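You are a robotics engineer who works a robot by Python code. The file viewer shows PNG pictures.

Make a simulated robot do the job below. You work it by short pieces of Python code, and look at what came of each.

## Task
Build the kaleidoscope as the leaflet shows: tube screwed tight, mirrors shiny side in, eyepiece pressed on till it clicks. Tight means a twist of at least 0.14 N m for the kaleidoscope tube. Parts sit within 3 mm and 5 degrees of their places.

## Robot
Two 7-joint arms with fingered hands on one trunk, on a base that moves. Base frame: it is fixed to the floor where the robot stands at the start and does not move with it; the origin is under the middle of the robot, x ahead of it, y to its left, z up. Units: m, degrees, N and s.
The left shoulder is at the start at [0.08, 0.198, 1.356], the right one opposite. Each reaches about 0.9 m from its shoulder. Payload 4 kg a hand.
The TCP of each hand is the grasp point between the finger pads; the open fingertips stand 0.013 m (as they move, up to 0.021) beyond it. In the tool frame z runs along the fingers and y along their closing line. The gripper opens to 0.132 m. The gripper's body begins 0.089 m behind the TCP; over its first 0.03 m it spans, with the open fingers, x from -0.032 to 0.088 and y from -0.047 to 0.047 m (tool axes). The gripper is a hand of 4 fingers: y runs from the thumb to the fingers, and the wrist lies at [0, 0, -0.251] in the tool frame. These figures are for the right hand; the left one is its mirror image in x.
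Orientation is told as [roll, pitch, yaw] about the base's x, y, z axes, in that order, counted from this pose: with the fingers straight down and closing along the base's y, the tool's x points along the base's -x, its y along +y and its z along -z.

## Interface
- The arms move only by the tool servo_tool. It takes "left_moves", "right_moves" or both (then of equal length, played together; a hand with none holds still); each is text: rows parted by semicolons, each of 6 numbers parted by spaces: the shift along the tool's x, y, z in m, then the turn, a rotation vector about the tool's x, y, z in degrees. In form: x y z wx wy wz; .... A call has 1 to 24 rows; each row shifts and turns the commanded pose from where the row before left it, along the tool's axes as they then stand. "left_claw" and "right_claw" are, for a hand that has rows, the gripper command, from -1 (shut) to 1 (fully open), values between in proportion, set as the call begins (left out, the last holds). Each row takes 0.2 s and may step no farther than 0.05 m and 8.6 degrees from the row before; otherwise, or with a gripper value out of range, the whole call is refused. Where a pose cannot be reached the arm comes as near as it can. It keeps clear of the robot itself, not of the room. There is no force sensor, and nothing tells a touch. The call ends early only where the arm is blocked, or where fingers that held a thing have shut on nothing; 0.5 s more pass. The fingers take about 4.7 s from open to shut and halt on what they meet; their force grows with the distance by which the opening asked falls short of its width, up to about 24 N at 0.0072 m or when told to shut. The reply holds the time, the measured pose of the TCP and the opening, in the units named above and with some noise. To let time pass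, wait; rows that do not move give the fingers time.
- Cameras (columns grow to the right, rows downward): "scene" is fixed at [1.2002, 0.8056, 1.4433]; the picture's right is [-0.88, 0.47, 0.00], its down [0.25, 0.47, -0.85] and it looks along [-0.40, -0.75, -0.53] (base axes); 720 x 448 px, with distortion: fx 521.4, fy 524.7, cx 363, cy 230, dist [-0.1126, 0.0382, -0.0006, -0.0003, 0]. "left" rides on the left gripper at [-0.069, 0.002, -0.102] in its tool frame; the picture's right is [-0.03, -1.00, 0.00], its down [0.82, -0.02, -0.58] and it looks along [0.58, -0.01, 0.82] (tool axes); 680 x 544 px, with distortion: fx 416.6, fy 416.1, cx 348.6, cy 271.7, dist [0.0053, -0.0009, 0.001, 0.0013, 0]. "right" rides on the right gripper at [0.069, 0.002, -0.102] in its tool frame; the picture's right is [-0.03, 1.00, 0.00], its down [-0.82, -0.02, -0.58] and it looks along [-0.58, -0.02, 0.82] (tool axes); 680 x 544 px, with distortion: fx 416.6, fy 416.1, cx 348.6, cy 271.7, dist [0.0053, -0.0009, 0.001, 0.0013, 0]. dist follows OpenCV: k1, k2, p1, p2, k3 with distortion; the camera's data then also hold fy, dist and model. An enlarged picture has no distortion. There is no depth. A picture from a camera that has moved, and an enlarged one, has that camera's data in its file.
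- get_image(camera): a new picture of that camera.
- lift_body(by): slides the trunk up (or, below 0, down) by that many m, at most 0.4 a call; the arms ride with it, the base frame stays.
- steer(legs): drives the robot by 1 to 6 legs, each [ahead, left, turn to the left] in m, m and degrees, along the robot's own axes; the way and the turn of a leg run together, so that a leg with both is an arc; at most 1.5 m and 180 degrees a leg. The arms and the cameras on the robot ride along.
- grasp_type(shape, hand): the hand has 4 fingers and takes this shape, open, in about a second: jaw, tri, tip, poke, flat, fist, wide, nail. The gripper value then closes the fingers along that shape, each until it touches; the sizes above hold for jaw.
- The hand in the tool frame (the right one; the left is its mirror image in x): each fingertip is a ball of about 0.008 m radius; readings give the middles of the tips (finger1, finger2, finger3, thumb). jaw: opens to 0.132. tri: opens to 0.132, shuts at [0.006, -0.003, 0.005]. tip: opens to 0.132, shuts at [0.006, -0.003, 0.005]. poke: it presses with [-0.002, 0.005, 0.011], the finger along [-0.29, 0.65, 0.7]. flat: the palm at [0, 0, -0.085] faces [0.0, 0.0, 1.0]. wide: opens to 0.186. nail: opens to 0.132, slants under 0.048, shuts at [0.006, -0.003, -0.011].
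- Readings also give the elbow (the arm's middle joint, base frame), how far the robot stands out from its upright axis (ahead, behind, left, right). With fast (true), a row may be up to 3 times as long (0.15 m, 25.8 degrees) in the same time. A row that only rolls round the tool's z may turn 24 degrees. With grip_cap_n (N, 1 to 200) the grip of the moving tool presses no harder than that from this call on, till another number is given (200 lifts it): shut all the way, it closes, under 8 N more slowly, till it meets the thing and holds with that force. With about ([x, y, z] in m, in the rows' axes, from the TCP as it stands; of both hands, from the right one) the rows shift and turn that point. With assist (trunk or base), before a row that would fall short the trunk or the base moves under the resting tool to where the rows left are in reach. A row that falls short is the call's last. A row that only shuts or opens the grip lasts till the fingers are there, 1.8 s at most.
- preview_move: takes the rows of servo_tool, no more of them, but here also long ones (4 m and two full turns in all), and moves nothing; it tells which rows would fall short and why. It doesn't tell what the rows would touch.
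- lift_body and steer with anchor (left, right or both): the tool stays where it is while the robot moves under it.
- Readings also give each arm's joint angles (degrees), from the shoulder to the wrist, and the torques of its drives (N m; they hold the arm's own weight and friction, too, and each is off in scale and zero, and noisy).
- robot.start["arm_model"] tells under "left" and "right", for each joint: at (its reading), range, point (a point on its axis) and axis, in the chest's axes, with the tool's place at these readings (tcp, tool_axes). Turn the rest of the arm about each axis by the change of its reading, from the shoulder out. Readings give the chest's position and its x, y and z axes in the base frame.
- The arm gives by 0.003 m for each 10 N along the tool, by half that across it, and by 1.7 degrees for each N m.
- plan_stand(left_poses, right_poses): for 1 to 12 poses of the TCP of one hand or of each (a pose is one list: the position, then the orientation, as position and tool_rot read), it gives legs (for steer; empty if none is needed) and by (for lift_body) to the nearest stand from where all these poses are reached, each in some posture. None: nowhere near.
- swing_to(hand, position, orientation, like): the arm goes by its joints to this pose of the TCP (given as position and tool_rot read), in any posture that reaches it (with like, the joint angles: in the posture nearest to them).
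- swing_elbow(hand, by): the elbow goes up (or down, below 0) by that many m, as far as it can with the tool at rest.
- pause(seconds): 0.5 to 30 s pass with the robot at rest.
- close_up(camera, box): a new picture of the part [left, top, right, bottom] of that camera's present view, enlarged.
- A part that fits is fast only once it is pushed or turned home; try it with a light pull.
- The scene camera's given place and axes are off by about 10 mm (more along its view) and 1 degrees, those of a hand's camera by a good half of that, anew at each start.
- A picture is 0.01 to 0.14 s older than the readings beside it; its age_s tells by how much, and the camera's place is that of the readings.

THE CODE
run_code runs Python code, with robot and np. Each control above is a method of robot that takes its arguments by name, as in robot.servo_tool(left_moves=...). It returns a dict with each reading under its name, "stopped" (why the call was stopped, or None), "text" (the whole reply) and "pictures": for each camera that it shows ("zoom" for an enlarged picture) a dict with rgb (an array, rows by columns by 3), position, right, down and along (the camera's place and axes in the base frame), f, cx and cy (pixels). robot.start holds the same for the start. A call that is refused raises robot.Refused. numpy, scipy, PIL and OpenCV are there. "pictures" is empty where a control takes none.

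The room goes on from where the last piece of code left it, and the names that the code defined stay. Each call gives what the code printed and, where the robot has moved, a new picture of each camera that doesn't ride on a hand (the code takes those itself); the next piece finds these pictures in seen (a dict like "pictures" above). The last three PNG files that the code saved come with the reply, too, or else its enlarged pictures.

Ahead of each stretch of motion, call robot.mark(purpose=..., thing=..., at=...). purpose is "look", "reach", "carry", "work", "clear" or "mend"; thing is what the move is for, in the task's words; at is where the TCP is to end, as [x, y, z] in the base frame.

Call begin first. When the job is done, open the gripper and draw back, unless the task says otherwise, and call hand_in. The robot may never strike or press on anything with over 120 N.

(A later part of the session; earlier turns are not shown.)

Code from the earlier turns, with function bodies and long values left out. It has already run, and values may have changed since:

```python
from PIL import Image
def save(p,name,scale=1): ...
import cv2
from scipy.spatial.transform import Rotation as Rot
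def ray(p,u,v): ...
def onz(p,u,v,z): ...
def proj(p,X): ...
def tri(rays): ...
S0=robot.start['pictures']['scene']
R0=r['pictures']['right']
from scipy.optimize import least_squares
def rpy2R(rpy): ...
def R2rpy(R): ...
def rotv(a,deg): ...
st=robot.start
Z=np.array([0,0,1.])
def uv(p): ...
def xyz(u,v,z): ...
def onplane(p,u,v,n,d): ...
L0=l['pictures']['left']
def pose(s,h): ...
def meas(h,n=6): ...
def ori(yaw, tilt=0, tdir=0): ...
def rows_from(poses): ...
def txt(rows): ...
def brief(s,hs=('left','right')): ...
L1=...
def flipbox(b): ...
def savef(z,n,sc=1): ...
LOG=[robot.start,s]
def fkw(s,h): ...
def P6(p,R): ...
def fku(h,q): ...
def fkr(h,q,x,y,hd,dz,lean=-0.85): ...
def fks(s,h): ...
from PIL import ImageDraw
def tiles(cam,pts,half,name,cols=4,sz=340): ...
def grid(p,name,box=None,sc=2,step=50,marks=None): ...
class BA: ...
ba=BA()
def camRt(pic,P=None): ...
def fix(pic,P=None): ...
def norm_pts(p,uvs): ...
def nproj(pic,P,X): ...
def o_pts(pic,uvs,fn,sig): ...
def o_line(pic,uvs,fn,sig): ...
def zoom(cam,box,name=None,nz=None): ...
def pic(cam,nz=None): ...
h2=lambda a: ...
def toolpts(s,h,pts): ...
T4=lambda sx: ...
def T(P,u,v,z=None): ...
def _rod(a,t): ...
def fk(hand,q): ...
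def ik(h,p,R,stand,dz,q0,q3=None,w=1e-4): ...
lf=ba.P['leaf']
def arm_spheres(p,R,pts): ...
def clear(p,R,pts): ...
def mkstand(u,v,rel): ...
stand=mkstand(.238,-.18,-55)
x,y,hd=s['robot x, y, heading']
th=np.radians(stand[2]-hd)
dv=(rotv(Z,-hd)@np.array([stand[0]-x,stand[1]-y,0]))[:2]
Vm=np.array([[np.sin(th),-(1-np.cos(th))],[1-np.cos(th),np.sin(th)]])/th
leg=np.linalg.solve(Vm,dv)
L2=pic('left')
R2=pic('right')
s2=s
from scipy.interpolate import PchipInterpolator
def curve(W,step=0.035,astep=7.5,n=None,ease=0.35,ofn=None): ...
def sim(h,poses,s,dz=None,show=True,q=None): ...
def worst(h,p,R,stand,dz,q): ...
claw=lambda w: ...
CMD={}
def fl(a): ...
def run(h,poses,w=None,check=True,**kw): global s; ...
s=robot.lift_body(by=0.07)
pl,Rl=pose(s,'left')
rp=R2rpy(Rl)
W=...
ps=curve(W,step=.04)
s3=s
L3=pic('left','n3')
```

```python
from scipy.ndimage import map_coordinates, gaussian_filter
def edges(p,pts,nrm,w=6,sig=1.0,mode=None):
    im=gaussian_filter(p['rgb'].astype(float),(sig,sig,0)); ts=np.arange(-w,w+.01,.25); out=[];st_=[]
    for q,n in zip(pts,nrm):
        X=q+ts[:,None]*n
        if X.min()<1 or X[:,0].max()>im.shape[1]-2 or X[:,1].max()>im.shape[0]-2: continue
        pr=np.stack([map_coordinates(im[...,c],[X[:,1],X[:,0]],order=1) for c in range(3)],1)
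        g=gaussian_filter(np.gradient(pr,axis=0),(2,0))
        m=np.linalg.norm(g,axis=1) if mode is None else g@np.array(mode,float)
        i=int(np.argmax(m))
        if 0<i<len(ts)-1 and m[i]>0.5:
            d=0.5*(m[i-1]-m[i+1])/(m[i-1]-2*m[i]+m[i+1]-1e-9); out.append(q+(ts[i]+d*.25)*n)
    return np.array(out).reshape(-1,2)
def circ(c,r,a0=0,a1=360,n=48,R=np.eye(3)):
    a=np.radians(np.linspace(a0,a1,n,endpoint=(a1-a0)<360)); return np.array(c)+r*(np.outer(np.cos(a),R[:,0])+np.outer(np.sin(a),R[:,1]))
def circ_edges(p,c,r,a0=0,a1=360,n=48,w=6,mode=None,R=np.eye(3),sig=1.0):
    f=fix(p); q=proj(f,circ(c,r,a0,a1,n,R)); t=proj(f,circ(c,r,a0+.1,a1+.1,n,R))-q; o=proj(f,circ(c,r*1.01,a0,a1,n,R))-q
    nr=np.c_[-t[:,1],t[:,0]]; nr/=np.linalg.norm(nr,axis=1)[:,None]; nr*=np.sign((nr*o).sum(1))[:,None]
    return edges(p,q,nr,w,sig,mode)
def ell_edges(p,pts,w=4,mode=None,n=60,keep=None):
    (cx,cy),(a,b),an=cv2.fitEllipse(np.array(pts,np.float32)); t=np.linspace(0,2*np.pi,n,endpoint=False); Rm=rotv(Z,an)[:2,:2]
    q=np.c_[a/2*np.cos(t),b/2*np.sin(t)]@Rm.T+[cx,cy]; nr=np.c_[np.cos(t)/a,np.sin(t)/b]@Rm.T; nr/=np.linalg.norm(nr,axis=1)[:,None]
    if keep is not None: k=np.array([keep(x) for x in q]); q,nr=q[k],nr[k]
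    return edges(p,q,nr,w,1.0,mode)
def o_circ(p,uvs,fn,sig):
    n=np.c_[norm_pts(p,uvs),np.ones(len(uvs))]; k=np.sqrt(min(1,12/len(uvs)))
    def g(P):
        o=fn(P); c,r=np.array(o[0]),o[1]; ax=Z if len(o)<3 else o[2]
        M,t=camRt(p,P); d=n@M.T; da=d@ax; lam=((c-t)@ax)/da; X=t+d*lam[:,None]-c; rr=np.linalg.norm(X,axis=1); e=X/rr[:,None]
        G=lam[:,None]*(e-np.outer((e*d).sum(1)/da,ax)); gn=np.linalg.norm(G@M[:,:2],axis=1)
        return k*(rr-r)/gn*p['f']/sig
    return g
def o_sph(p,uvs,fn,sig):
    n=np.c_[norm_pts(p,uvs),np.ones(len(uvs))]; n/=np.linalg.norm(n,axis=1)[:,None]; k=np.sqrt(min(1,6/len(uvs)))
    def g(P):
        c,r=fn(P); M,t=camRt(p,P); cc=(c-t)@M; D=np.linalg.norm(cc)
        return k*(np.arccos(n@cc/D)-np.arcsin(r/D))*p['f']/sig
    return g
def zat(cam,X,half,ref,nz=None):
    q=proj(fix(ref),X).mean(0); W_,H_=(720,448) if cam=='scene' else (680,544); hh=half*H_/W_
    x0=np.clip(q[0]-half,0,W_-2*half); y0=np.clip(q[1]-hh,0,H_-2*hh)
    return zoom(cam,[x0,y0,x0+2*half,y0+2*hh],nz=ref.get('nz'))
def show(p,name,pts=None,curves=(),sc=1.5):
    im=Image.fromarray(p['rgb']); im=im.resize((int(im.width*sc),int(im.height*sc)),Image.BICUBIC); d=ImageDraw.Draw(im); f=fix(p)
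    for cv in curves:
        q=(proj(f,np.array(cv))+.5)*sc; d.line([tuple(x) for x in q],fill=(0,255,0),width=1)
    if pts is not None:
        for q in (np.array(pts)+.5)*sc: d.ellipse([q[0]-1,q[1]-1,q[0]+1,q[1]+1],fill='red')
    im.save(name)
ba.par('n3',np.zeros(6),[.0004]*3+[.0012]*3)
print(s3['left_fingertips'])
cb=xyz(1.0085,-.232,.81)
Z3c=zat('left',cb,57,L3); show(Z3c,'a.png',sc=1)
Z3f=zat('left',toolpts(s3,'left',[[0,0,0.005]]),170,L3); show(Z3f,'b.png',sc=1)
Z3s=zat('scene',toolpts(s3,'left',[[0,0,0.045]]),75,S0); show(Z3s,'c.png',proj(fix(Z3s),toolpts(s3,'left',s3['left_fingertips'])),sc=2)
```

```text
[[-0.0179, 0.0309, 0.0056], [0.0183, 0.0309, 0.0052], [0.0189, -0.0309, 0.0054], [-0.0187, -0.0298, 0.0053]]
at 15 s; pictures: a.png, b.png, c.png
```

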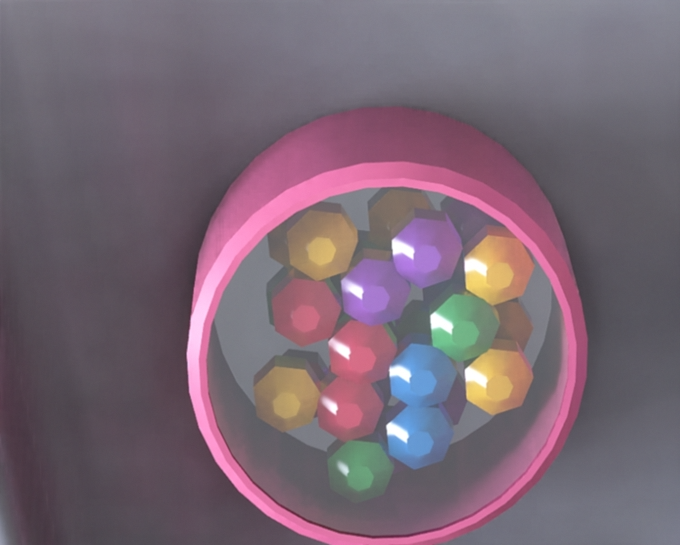

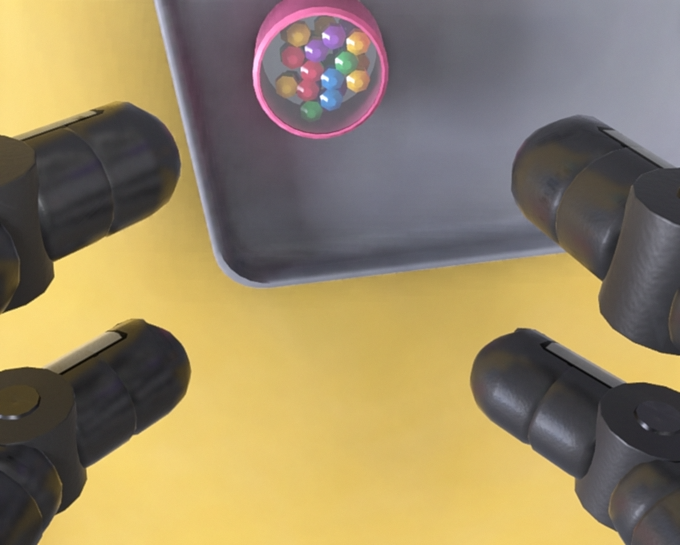

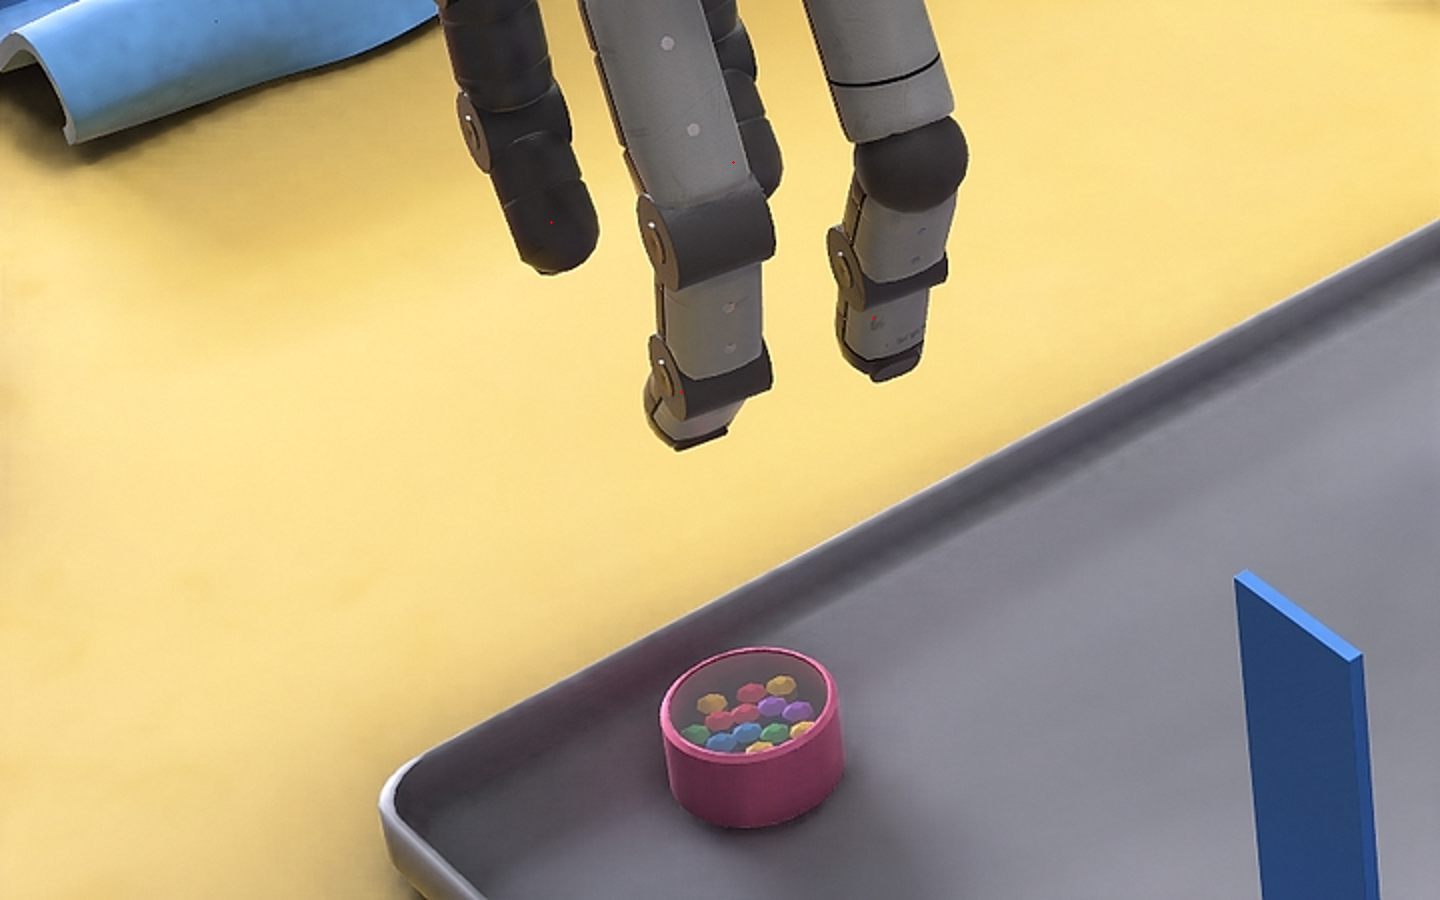

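```python
def arc_edges(p,c,r,a0,a1,w=5,n=16,mode=(1,1,1)):
    a=np.radians(np.linspace(a0,a1,n)); nr=np.c_[np.cos(a),np.sin(a)]; return edges(p,np.array(c)+r*nr,nr,w,1.0,mode)
ba.par('rb',[0.008],0.0003)
TIPS=lambda w:np.array([[-.018,w/2+.008,.005],[.018,w/2+.008,.005],[.018,-w/2-.008,.005],[-.018,-w/2-.008,.005]])
X3=toolpts(s3,'left',TIPS(0.046)); Z3f['nz']=None
E=[]
for i,(c,r_,a0,a1) in enumerate([((125,163),56,-45,60),((142,373),48,-50,50),((519,381),48,130,235),((569,177),57,135,230)]):
    e=arc_edges(Z3f,c,r_,a0,a1); E+=list(e); ba.obs['b3_%d'%i]=o_sph(Z3f,e,(lambda P,i=i:(X3[i],P['rb'][0])),1.0)
E2=[]
for i,(c,r_,a0,a1) in [(1,((277,115),22,-20,70)),(0,((369,79),22,-10,50)),(2,((345,201),22,130,200)),(3,((440,166),22,130,185)),(3,((440,166),22,0,40)),(1,((277,115),22,135,160))]:
    e=arc_edges(Z3s,c,r_,a0,a1,w=3,n=8); E2+=list(e); ba.obs['bs3_%d_%d'%(i,a0)]=o_sph(Z3s,e,(lambda P,i=i:(X3[i],P['rb'][0])),1.8)
ba.par('cell0',cb[:2]); ba.par('celld',[0.0145,0.016,0.019]); ba.par('trayz',[0.801])
Z3c=zat('left',cb+[0.004,0,0.004],57,L3)
Zc=zat('scene',cb,30,S0)
def conv(pa,pb,uvs):
    n=norm_pts(pa,uvs); return n*pb['f']+[pb['cx'],pb['cy']]
ei=ell_edges(Z3c,conv(Z3f,Z3c,[(260,74),(320,15),(382,74),(321,133),(278,32),(364,116)]),w=8,mode=(1,-.7,0)); ei=ell_edges(Z3c,ei,w=3,mode=(1,-.7,0))
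es=ell_edges(Zc,conv(Z3s,Zc,h2([(667,712),(750,652),(831,695),(745,754),(692,672),(810,732)])),w=6,mode=(1,0,.5)); es=ell_edges(Zc,es,w=3,mode=(1,0,.5))
ctop=lambda P:(np.r_[P['cell0'],P['trayz'][0]+P['celld'][2]],P['celld'][0])
cbot=lambda P:(np.r_[P['cell0'],P['trayz'][0]],P['celld'][1])
ba.obs['c3i']=o_circ(Z3c,ei,ctop,2); ba.obs['csi']=o_circ(Zc,es,ctop,1.5)
ba.obs['trayz']=lambda P:(P['trayz']-P['tab'][0]-0.002)/0.001
ba.obs['csb']=o_circ(Z3s,h2([(672,798),(700,821),(745,828),(790,819),(825,798),(842,772)]),cbot,1)
ba.obs['csb2']=o_circ(Z3s,h2([(659.5,716),(839,700)]),lambda P:(np.r_[P['cell0'],P['trayz'][0]+P['celld'][2]-.001],P['celld'][1]),1)
ba.obs['tc2']=o_pts(L2,[(77,26)],lambda P:T(P,P['tab'][2],P['tab'][4]),1); ba.obs['tc2r']=o_pts(R2,[(360,323)],lambda P:T(P,P['tab'][2],P['tab'][4]),1)
ba.obs['tc2b']=o_pts(L2,[(471,264.5)],lambda P:T(P,P['tab'][3],P['tab'][4]),1)
ba.obs['te3']=o_line(L3,np.array([(320,637),(960,585)])/1.5-.5,lambda P:[T(P,P['tab'][3],v) for v in(-.4,0)],1)
ba.solve()
for n in ba.P: print(n,ba.P[n].round(4),ba.sd[n].round(4))
show(Z3c,'a.png',ei,[circ(*ctop(ba.P)),circ(*cbot(ba.P))]); show(Zc,'b.png',es,[circ(*ctop(ba.P)),circ(*cbot(ba.P))]); show(Z3f,'c.png',E+list(proj(fix(Z3f),X3)))
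```

```text
{'sR': 0.74, 'sL': 1.04, 'sL0': 0.84, 'Lf': 1.25, 'Rf': 0.34, 'cS': 0.43, 'cR': 0.51, 'cL': 0.62, 'tS': 0.73, 'tR': 0.95, 'tL': 0.11, 'lS': 0.92, 'lL': 0.89, 'lcL': 0.42, 'lcR': 0.4, 'leR': 0.87, 'leL': 0.61, 'dL': 0.59, 'dR': 0.57, 'b3_0': 0.56, 'b3_1': 0.75, 'b3_2': 0.51, 'b3_3': 0.48, 'bs3_1_-20': 0.79, 'bs3_0_-10': 0.22, 'bs3_2_130': 0.52, 'bs3_3_130': 0.71, 'bs3_3_0': 0.67, 'bs3_1_135': 0.32, 'c3i': 0.08, 'csi': 0.13, 'trayz': 3.06, 'csb': 0.68, 'csb2': 0.41, 'tc2': 0.94, 'tc2r': 0.44, 'tc2b': 0.51, 'te3': 0.05}
scene [-0.0033 -0.0034  0.0074  0.0063 -0.0037 -0.0002] [0.0021 0.002  0.0011 0.002  0.0021 0.0008]
left [-0.0062 -0.0039  0.0032 -0.0084 -0.0095 -0.0075] [0.0002 0.0003 0.0004 0.0024 0.0019 0.0012]
right [-0.0008 -0.0003  0.0025  0.0105 -0.0073  0.0002] [0.0009 0.0006 0.0006 0.0033 0.0046 0.0026]
collar0 [ 0.764  -0.1877  0.8352] [0.0016 0.0016 0.0015]
tab [ 0.7992  0.2848  0.507   1.2428 -0.7114  0.3047] [0.001  0.0016 0.0012 0.0016 0.0015 0.0014]
leaf [ 0.5529  0.6993  0.7405 -0.2011  0.2201  1.0645] [0.0015 0.0016 0.0018 0.0012 0.0013 0.0008]
dot [0.5926 0.0507 0.8595] [0.0017 0.0009 0.0018]
n3 [ 0.     -0.0005 -0.0001  0.0008  0.0001  0.    ] [0.0004 0.0004 0.0004 0.0012 0.0012 0.0011]
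rb [0.0084] [0.0001]
cell0 [1.0347 0.0672] [0.0002 0.0005]
celld [0.0151 0.0169 0.0171] [0.0001 0.0002 0.0004]
trayz [0.8043] [0.0006]
at 15 s; pictures: a.png, b.png, c.png
```

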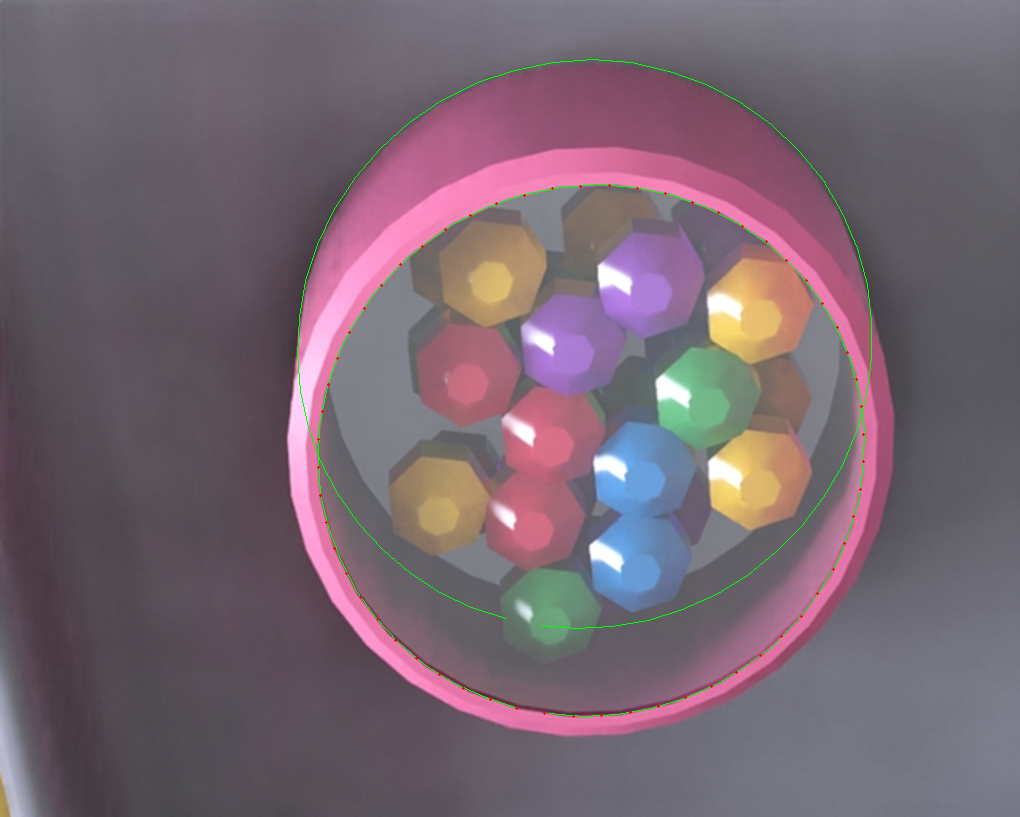

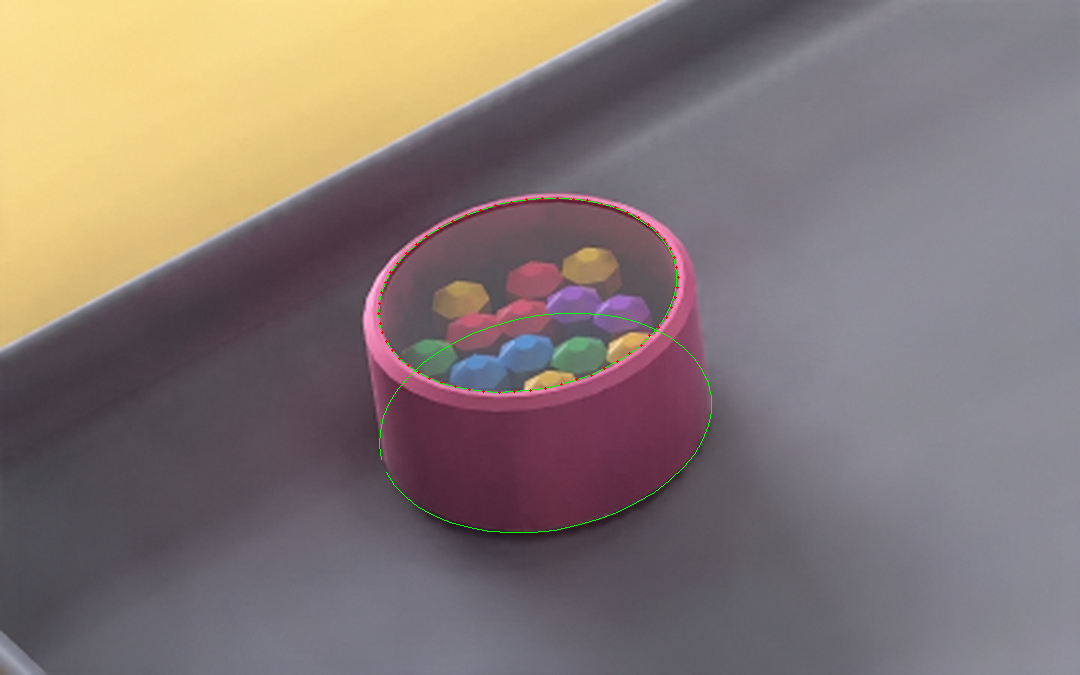

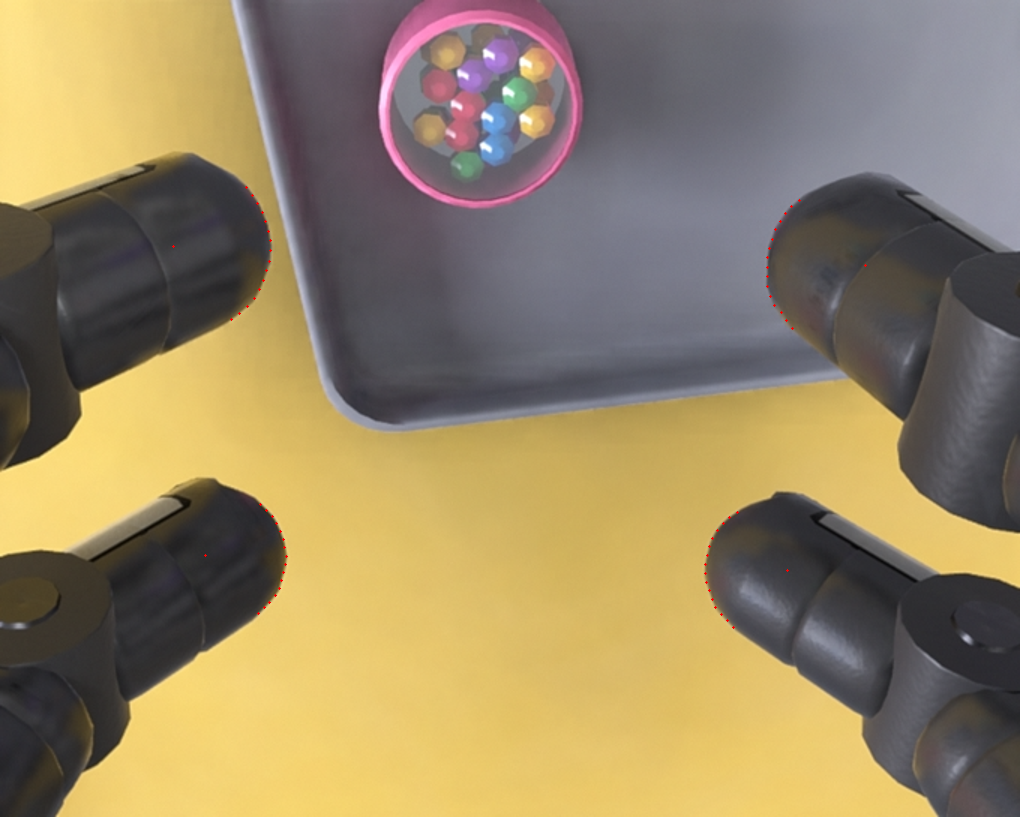

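```python
ba.obs['trayz']=lambda P:(P['trayz']-P['tab'][0]-0.003)/0.002
pg=np.r_[ba.P['cell0'],0.8224]
off=fks(s,'left')[0]-s['left_position']; print(off)
for dz in (-0.02,-0.01,0,0.01,0.02):
    sim('left',[None,(pg+off,ori(186))],s,dz=dz)
pl,Rl=pose(s,'left')
for d in (0.03,0.04,0.05,0.06,0.08,0.102):
    print(d,robot.preview_move(left_moves=txt(rows_from([(pl,Rl),(np.r_[pg[:2],pl[2]-d],Rl)])))['text'].split('\n')[0])
Zb=zat('scene',ba.P['collar0']-Z*.012,36,S0); show(Zb,'a.png',sc=2)
za=zoom('scene',[280,0,600,200]); p,R,pts=fks(s,'left'); nrm=np.cross(pts[5]-pts[1],Z); nrm/=np.linalg.norm(nrm)
Rp=np.c_[np.cross(Z,nrm),Z,nrm]
show(za,'b.png',None,[circ(S_[:3]-off,S_[3],R=Rp) for S_ in arm_spheres(p,R,pts)[[15,23,26]]]+[[xyz(lf[1],v,lf[5]) for v in (-.2,-.12)]],sc=2)
```

```text
[ 0.00030676  0.00182261 -0.00138716]
[ 1.012 -0.227  0.821] [ 45.  48.  -0.  36. 149. 101.  58.] cl 0.011 worst 0.011 best 0.053 err 0.0000 0.0
[ 1.012 -0.227  0.821] [ 45.  50.  -2.  34. 150.  98.  60.] cl 0.026 worst 0.027 best 0.077 err 0.0000 0.0
[ 1.012 -0.227  0.821] [ 45.  53.  -5.  30. 152.  94.  61.] cl 0.042 worst 0.047 best 0.047 err 0.0000 0.0
[ 1.012 -0.227  0.821] [ 45.  57.  -8.  25. 154.  88.  64.] cl 0.066 worst 0.084 best 0.084 err 0.0000 0.0
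[ 1.012 -0.227  0.821] [ 45.  62. -12.  19. 157.  81.  66.] cl 0.086 worst 0.086 best 0.086 err 0.0019 0.3
0.03 every row is in reach
0.04 every row is in reach
0.05 every row is in reach
0.06 left hand would fall short: row 1 (row 1: the arm is stretched; short by 0.008 m and 0.0 degrees; the last pose is in reach with the trunk moved by -0.15 m; with assist the robot looks for a place from which the rows are in reach)
0.08 left hand would fall short: row 1 (row 1: the arm is stretched; short by 0.026 m and 0.0 degrees; the last pose is in reach with the trunk moved by -0.05 m; with assist the robot looks for a place from which the rows are in reach)
0.102 left hand would fall short: row 1 (row 1: the arm is stretched; short by 0.046 m and 0.0 degrees; the last pose is in reach with the trunk moved by -0.05 m; with assist the robot looks for a place from which the rows are in reach)
at 15 s; pictures: scene, a.png, b.png
```

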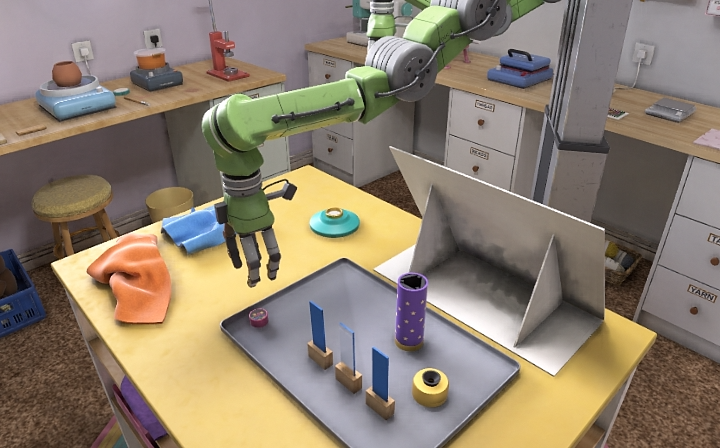

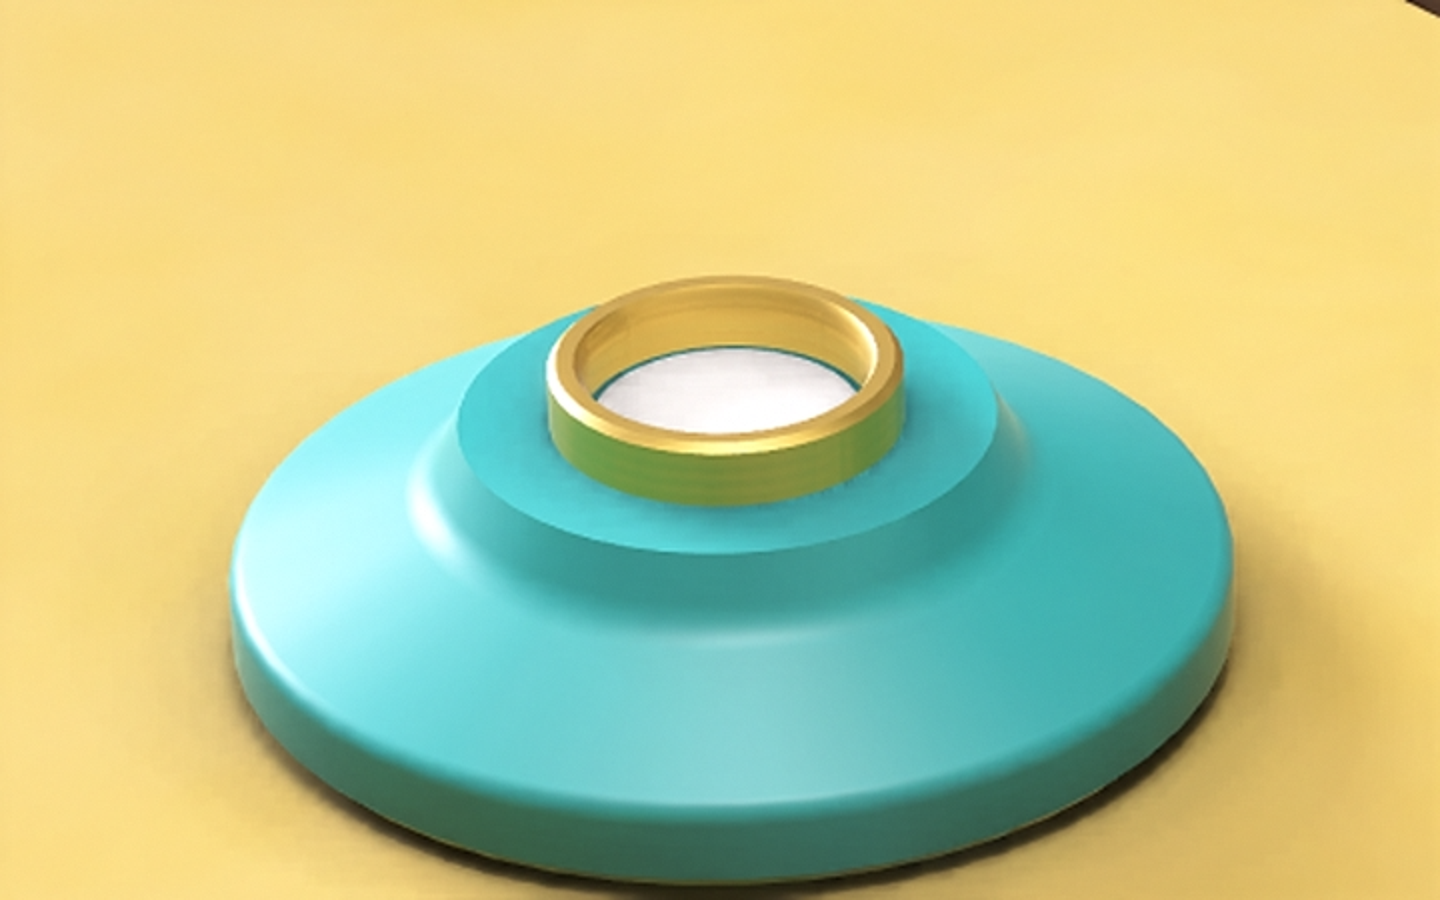

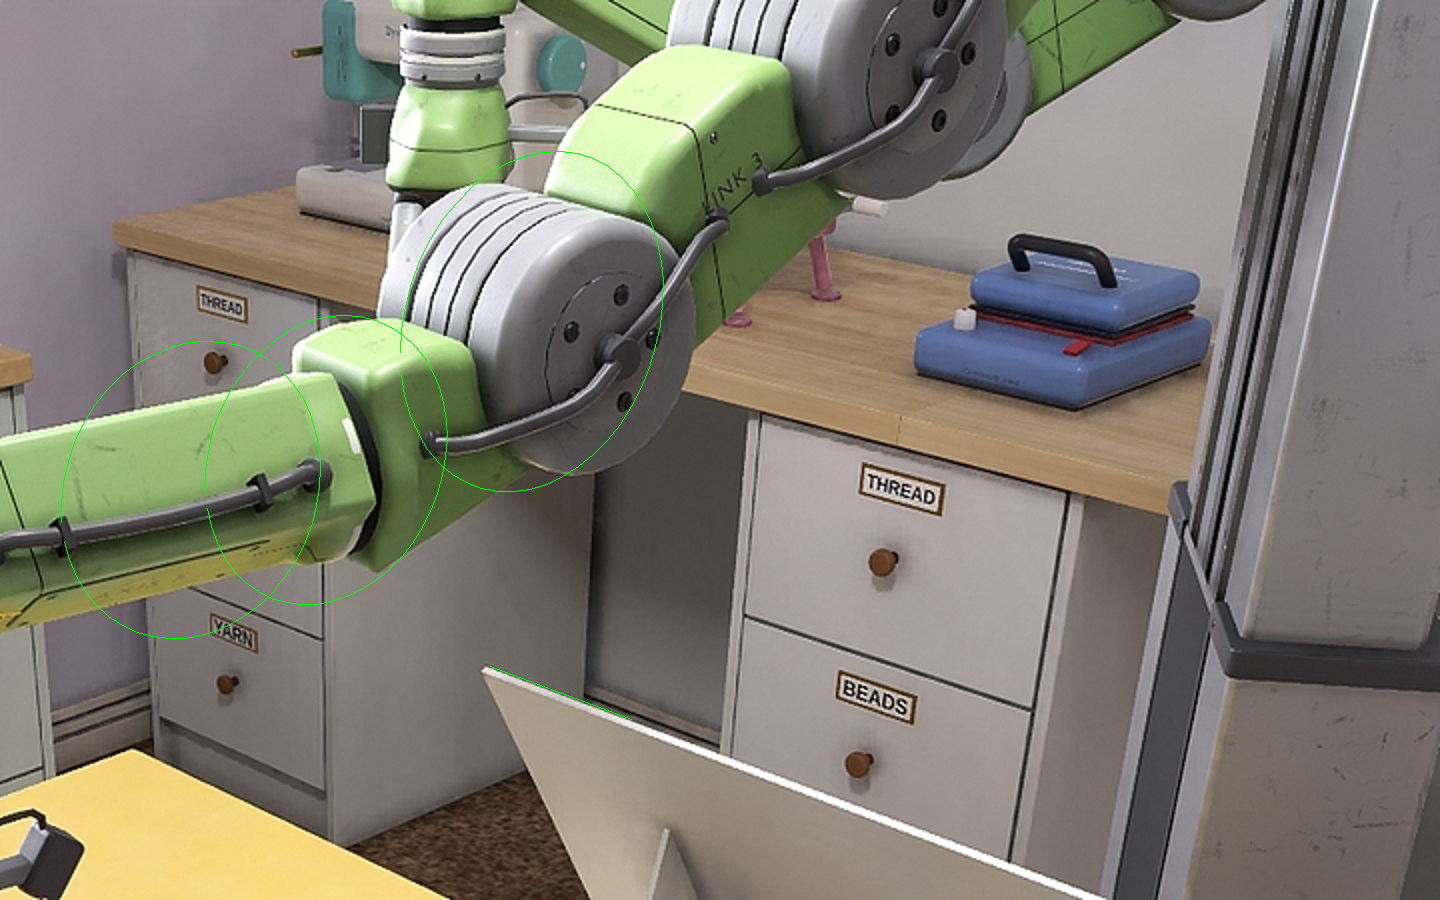

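```python
def line(h,p1,R1=None,step=0.02,astep=6,start=None,n=None):
    p0,R0_=pose(s,h) if start is None else start; R1=R0_ if R1 is None else R1; p1=np.array(p1,float)
    rv=Rot.from_matrix(R0_.T@R1).as_rotvec()
    n=n or max(1,int(np.ceil(max(np.linalg.norm(p1-p0)/step,np.degrees(np.linalg.norm(rv))/astep))))
    return [(p0+(p1-p0)*t,R0_@Rot.from_rotvec(rv*t).as_matrix()) for t in np.linspace(0,1,n+1)]
run('left',line('left',np.r_[pg[:2],0.889],ori(186),step=0.013))
s=robot.lift_body(by=-0.064); LOG.append(s); brief(s,['left']); print(clear(*fks(s,'left')))
s4=s; ba.par('n4',np.zeros(6),[.0004]*3+[.0012]*3); L4=pic('left','n4')
Z4=zat('left',ctop(ba.P)[0],170,L4)
show(Z4,'a.png',proj(fix(Z4),toolpts(s4,'left',TIPS(.046))),[circ(*ctop(ba.P)),circ(*cbot(ba.P))])
Z4s=zat('scene',ctop(ba.P)[0],60,S0); show(Z4s,'b.png',proj(fix(Z4s),toolpts(s4,'left',TIPS(.046))))
```

```text
t 15.9 stopped None robot [0.2795, -0.1035, -38.1] chest [0.2818, -0.103, 1.4266]
left [1.0356, 0.0657, 0.8904] [0.0, -0.3, -173.9] w 0.046 q [44.7, 52.9, -5.3, 31.0, 151.7, 94.2, 61.5] tau [-1.4, 19.24, 11.34, 6.51, -0.29, 0.15, 0.12] elb [0.7425, 0.0337, 1.2345]
err mm [ 0.9 -1.5  1.4] deg [-0.03  0.3   0.1 ] leaflet clearance 0.104
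t 17.2 stopped None robot [0.2795, -0.1035, -38.1] chest [0.2794, -0.102, 1.3626]
left [1.0365, 0.0668, 0.8307] [0.3, 0.2, -174.5] w 0.0461 q [44.8, 53.1, -5.3, 31.1, 152.1, 94.1, 60.9] tau [-1.14, 16.22, 8.44, 4.73, -0.35, -0.28, 0.18] elb [0.7421, 0.0353, 1.1723]
0.04654590676150208
at 17 s; pictures: scene, a.png, b.png
```

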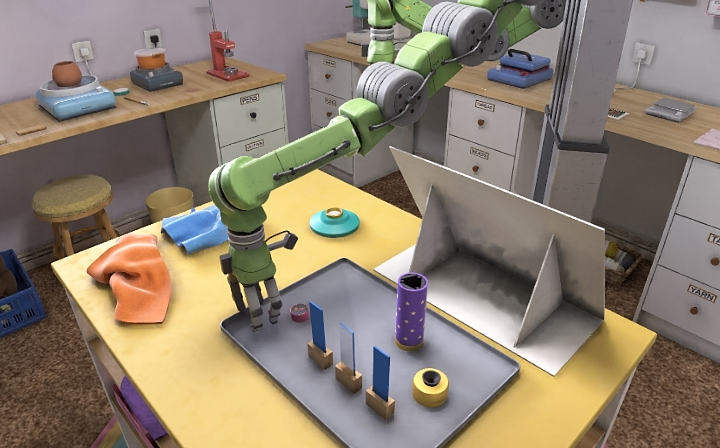

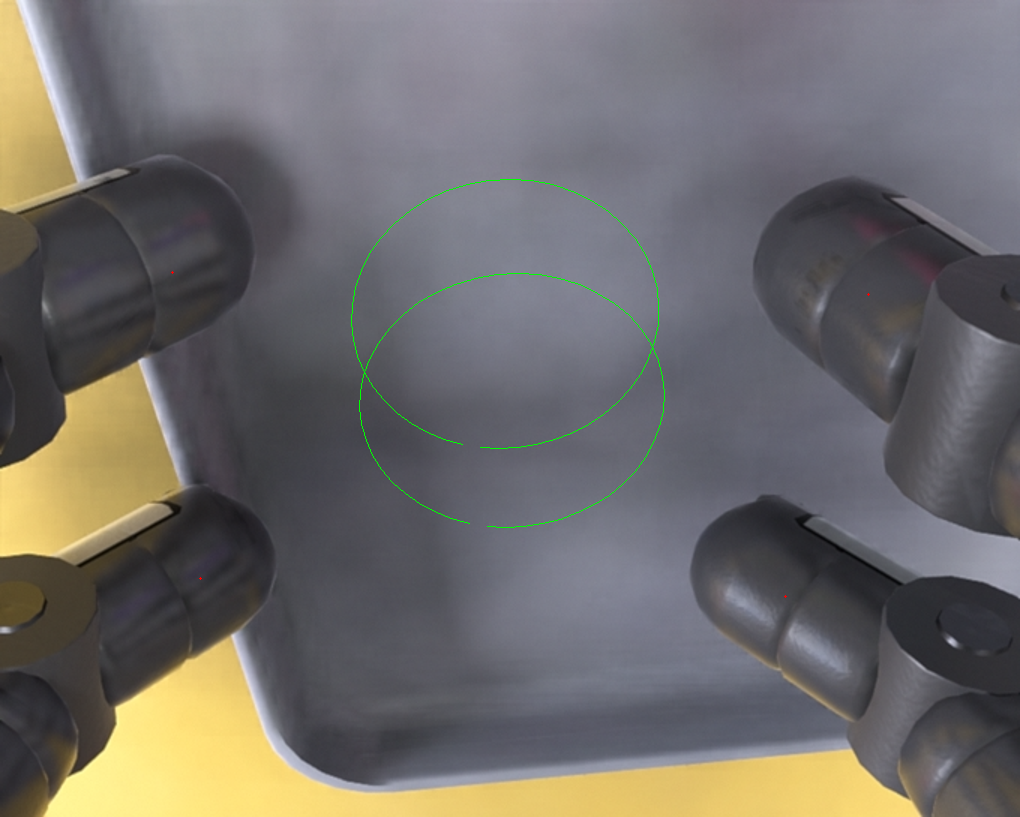

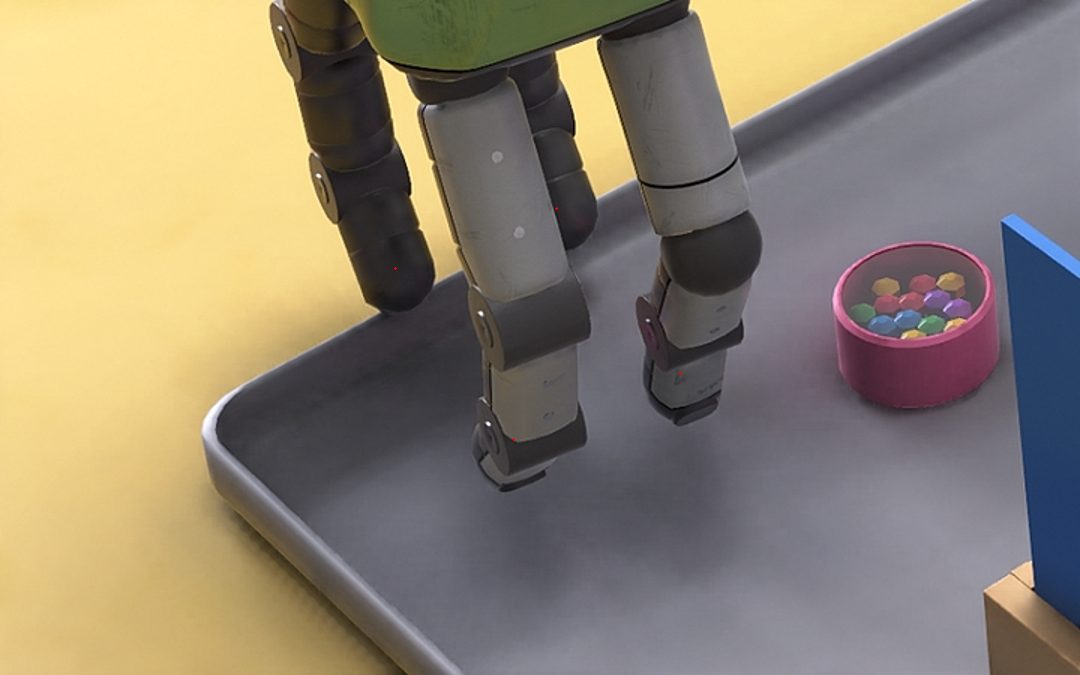

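```python
print(s['text'])
# camera->tool transform (nominal) to get the tool pose out of any picture
CT={}
for h,p_ in (('left',L0),('right',R0)):
    pt,Rt=pose(st,h); camRt(p_); CT[h]=(Rt.T@(p_['position']-pt),Rt.T@p_['_M'])
def tp(p_):
    camRt(p_); t,M=CT[p_['cam']]; R=p_['_M']@M.T; return p_['position']-R@t,R
for p_,s_ in ((L1,LOG[1]),(L2,s2),(L3,s3),(Z3f,s3),(Z3c,s3),(L4,s4),(Z4,s4)):
    p,R=tp(p_); print(p.round(4),R2rpy(R).round(2),s_['left_position'],s_['left_tool_rot'],p_['age_s'])
L4=pic('left','n4'); print(tp(L4)[0]); save(L4,'l.png',1.5)
S4=pic('scene'); dif=np.abs(S4['rgb'].astype(int)-S0['rgb'].astype(int)).clip(0,85)*3; save(dif.astype(np.uint8),'d.png',1.5)
cn=onz(fix(Z4s),914/1.5,291/1.5,0.8214); print(cn,uv(cn))
Zc4=zat('scene',cn-Z*.008,30,S0); save(Zc4,'c.png')
```

```text
clock: 17.2
left_position: [1.0365, 0.0668, 0.8307]
left_tool_rot: [0.3, 0.2, -174.5]
left_grip_width: 0.0461
left_shape: jaw
left_fingertips: [[-0.0179, 0.0309, 0.0056], [0.0192, 0.0297, 0.004], [0.0189, -0.0309, 0.0054], [-0.0187, -0.0298, 0.0053]]
left_joint angles: [44.8, 53.1, -5.3, 31.1, 152.1, 94.1, 60.9]
left_joint torques: [-1.14, 16.22, 8.44, 4.73, -0.35, -0.28, 0.18]
left_elbow: [0.7421, 0.0353, 1.1723]
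right_position: [0.5184, -0.4071, 1.0191]
right_tool_rot: [0.1, 0.0, -38.3]
right_grip_width: 0.1321
right_shape: jaw
right_fingertips: [[0.018, 0.0736, 0.0047], [-0.019, 0.0741, 0.0053], [-0.0188, -0.0742, 0.0045], [0.018, -0.0739, 0.0052]]
right_joint angles: [-19.7, -45.8, 93.9, 70.0, 106.4, 163.3, 36.1]
right_joint torques: [0.77, 6.44, 12.85, 5.88, 0.0, 0.03, 0.11]
right_elbow: [0.2426, -0.3154, 1.1565]
trunk travel left (down, up): [-0.767, 0.073]
robot x, y, heading: [0.2795, -0.1035, -38.1]
stands out: [0.557, 0.275, 0.67, 0.308]
chest position: [0.2794, -0.102, 1.3626]
chest axes: [[0.7846, -0.6201, -0.0011], [0.6201, 0.7846, -0.0007], [0.0013, -0.0001, 1.0]]
[0.3825 0.1536 1.1181] [-4.0000e-02  3.1250e+01 -1.7125e+02] [0.3819, 0.1544, 1.1182] [-0.1, 31.2, -171.2] 0.042
[ 0.6751 -0.2233  1.1174] [2.0000e-02 3.0820e+01 1.5079e+02] [0.6746, -0.2224, 1.1172] [0.0, 30.8, 150.8] 0.042
[1.0316 0.0653 0.9239] [ 7.0000e-02 -1.0000e-01 -1.7383e+02] [1.0297, 0.0667, 0.9247] [0.1, -0.1, -173.8] 0.036
[1.0316 0.0653 0.9239] [ 7.0000e-02 -1.0000e-01 -1.7383e+02] [1.0297, 0.0667, 0.9247] [0.1, -0.1, -173.8] 0.036
[1.0316 0.0653 0.9239] [ 7.0000e-02 -1.0000e-01 -1.7383e+02] [1.0297, 0.0667, 0.9247] [0.1, -0.1, -173.8] 0.036
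[1.0371 0.0639 0.8281] [ 4.3000e-01  1.5000e-01 -1.7432e+02] [1.0365, 0.0668, 0.8307] [0.3, 0.2, -174.5] 0.04
[1.0371 0.0639 0.8281] [ 4.3000e-01  1.5000e-01 -1.7432e+02] [1.0365, 0.0668, 0.8307] [0.3, 0.2, -174.5] 0.04
[1.03712245 0.06393828 0.82810232]
[0.9628696  0.08946467 0.8214    ] [ 0.9488 -0.1868  0.8214]
at 17 s; pictures: l.png, d.png, c.png
```

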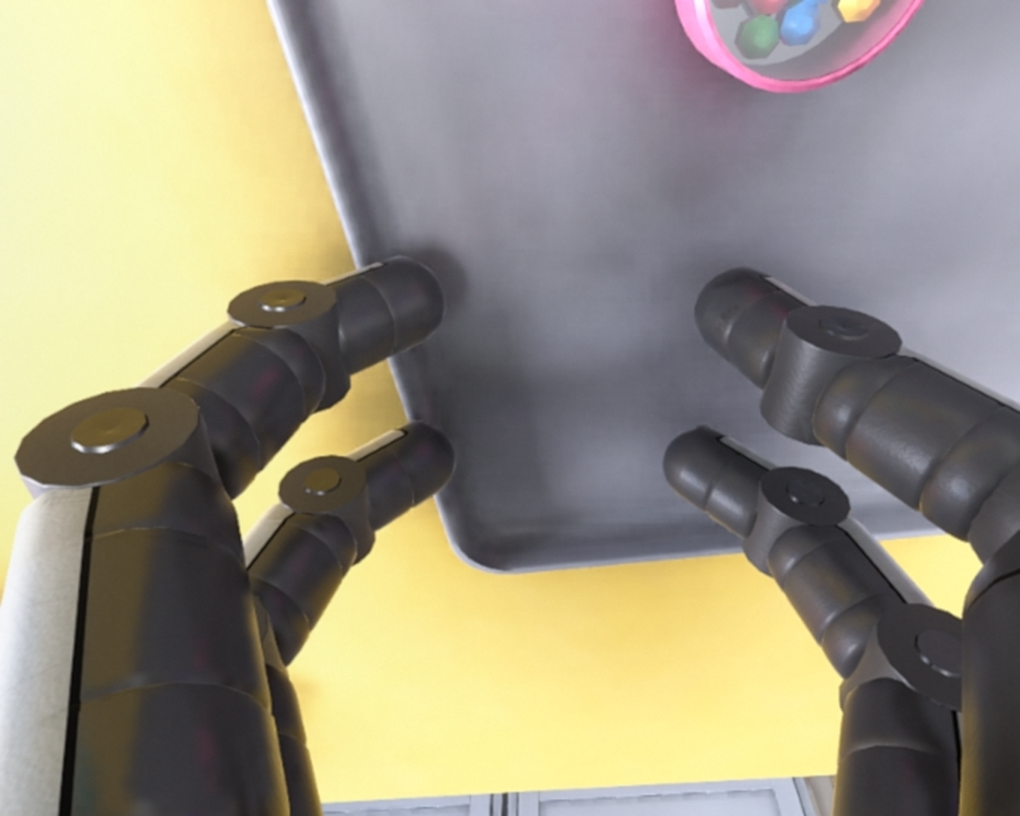

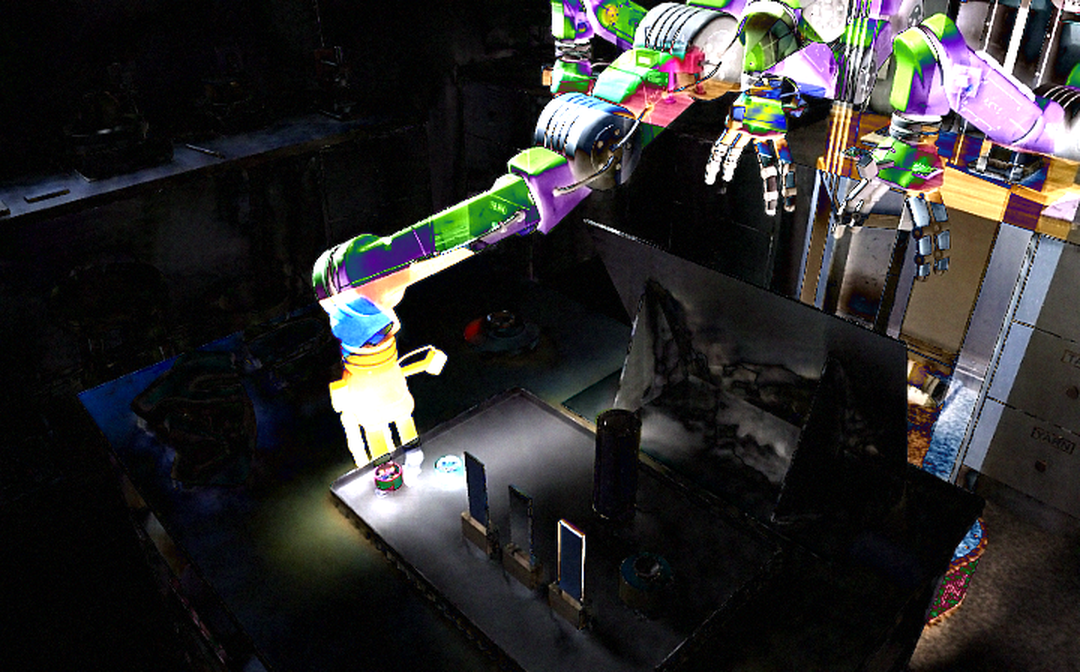

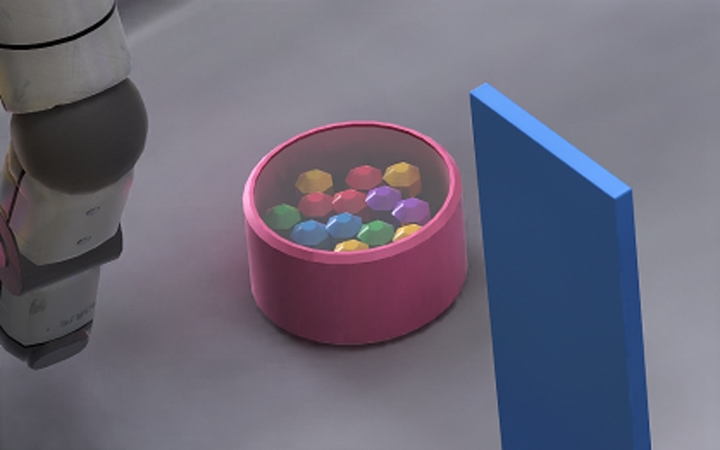

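```python
def tpts(p_,pts): p,R=tp(p_); return np.atleast_2d(pts)@R.T+p
X3=tpts(L3,TIPS(0.046)); XLc=tpts(L1,[[-.018,.074,.005],[.018,.074,.005],[-.018,-.074,.005],[.018,-.074,.005]]); XL=tpts(L1,[[.018,.074,.005],[-.018,.074,.005],[.018,-.074,.005],[-.018,-.074,.005]])
ba.par('cell1',cn[:2])
es=ell_edges(Zc4,[(253,200),(360,126),(451,180),(345,252),(285,150),(425,225)],w=6,mode=(1,0,.5)); es=ell_edges(Zc4,es,w=3,mode=(1,0,.5))
ctop1=lambda P:(np.r_[P['cell1'],P['trayz'][0]+P['celld'][2]],P['celld'][0])
ba.obs['cs4']=o_circ(Zc4,es,ctop1,1.5)
ba.solve(verbose=False)
Z4c=zoom('left',[440,0,640,160],nz='n4'); e=circ_edges(Z4c,*ctop1(ba.P),-40,60,24,w=12,mode=(1,-.7,0))
ba.obs['c4i']=o_circ(Z4c,e,ctop1,3); ba.solve()
for n in ba.P: print(n,ba.P[n].round(4),ba.sd[n].round(4))
show(Z4c,'a.png',e,[circ(*ctop1(ba.P))])
pg=ctop1(ba.P)[0]+Z*0.001; pl,Rl=tp(L4)
ps=curve([[*(pl+Z*.07),186,0,0],[*(pg+Z*.035),190,0,0],[*(pg+Z*.0),190,0,0]],step=.02)
sim('left',ps,s,dz=0.074)
```

```text
{'sR': 0.56, 'sL': 1.05, 'sL0': 0.83, 'Lf': 0.61, 'Rf': 0.38, 'cS': 0.38, 'cR': 0.46, 'cL': 0.51, 'tS': 0.54, 'tR': 0.81, 'tL': 0.14, 'lS': 0.92, 'lL': 0.69, 'lcL': 0.75, 'lcR': 0.39, 'leR': 1.23, 'leL': 0.51, 'dL': 0.34, 'dR': 0.32, 'b3_0': 0.57, 'b3_1': 0.71, 'b3_2': 0.48, 'b3_3': 0.44, 'bs3_1_-20': 0.69, 'bs3_0_-10': 0.19, 'bs3_2_130': 0.57, 'bs3_3_130': 0.66, 'bs3_3_0': 0.66, 'bs3_1_135': 0.31, 'c3i': 0.08, 'csi': 0.12, 'trayz': 1.32, 'csb': 0.65, 'csb2': 0.27, 'tc2': 0.57, 'tc2r': 0.35, 'tc2b': 0.61, 'te3': 0.08, 'cs4': 0.07, 'c4i': 0.13}
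scene [-0.0083 -0.0029  0.0066  0.0065 -0.0005  0.    ] [0.002  0.0019 0.0011 0.002  0.002  0.0008]
left [-0.0079 -0.0025  0.0044 -0.0048 -0.0089 -0.0064] [0.0002 0.0003 0.0003 0.0024 0.0018 0.0012]
right [-0.0003 -0.0002  0.0025  0.0114 -0.0108  0.0014] [0.0009 0.0006 0.0006 0.0032 0.0045 0.0025]
collar0 [ 0.7647 -0.1892  0.8342] [0.0015 0.0015 0.0014]
tab [ 0.7978  0.2833  0.5076  1.2443 -0.7121  0.3054] [0.0009 0.0016 0.0011 0.0015 0.0015 0.0013]
leaf [ 0.5538  0.7006  0.7412 -0.2014  0.2201  1.0639] [0.0015 0.0016 0.0018 0.0012 0.0013 0.0008]
dot [0.5927 0.0496 0.8594] [0.0017 0.0009 0.0018]
n3 [-0.0002 -0.0004 -0.0001  0.0007 -0.0004 -0.0001] [0.0003 0.0003 0.0004 0.0011 0.0011 0.0011]
rb [0.0084] [0.0001]
cell0 [1.0364 0.0656] [0.0002 0.0003]
celld [0.0151 0.017  0.017 ] [0.     0.0002 0.0004]
trayz [0.8034] [0.0005]
n4 [ 0.0002  0.0002  0.     -0.0001  0.0001  0.0002] [0.0003 0.0003 0.0004 0.0012 0.0012 0.0012]
cell1 [0.9646 0.0874] [0.0002 0.0003]
[ 1.005 -0.227  0.897] [ 45.  48.  -2.  36. 150.  98.  60.] cl 0.094 worst 0.095 best 0.133 err 0.0000 0.0
[ 0.99  -0.217  0.894] [ 45.  41.   2.  43. 148. 104.  58.] cl 0.068 worst 0.067 best 0.085 err 0.0000 0.0
[ 0.976 -0.207  0.888] [ 46.  35.   5.  48. 146. 106.  57.] cl 0.049 worst 0.047 best 0.099 err 0.0000 0.0
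[ 0.963 -0.198  0.88 ] [ 47.  31.   6.  51. 146. 107.  56.] cl 0.033 worst 0.030 best 0.071 err 0.0000 0.0
[ 0.952 -0.191  0.867] [ 48.  29.   6.  53. 146. 106.  57.] cl 0.019 worst 0.017 best 0.055 err 0.0000 0.0
[ 0.95  -0.189  0.849] [ 48.  30.   5.  50. 148. 102.  59.] cl 0.014 worst 0.013 best 0.056 err 0.0000 0.0
[ 0.95  -0.189  0.831] [ 48.  32.   2.  46. 151.  96.  61.] cl 0.013 worst 0.012 best 0.027 err 0.0000 0.0
[ 0.95  -0.189  0.821] [ 48.  33.   1.  44. 152.  93.  62.] cl 0.014 worst 0.013 best 0.030 err 0.0000 0.0
at 17 s; pictures: a.png
```

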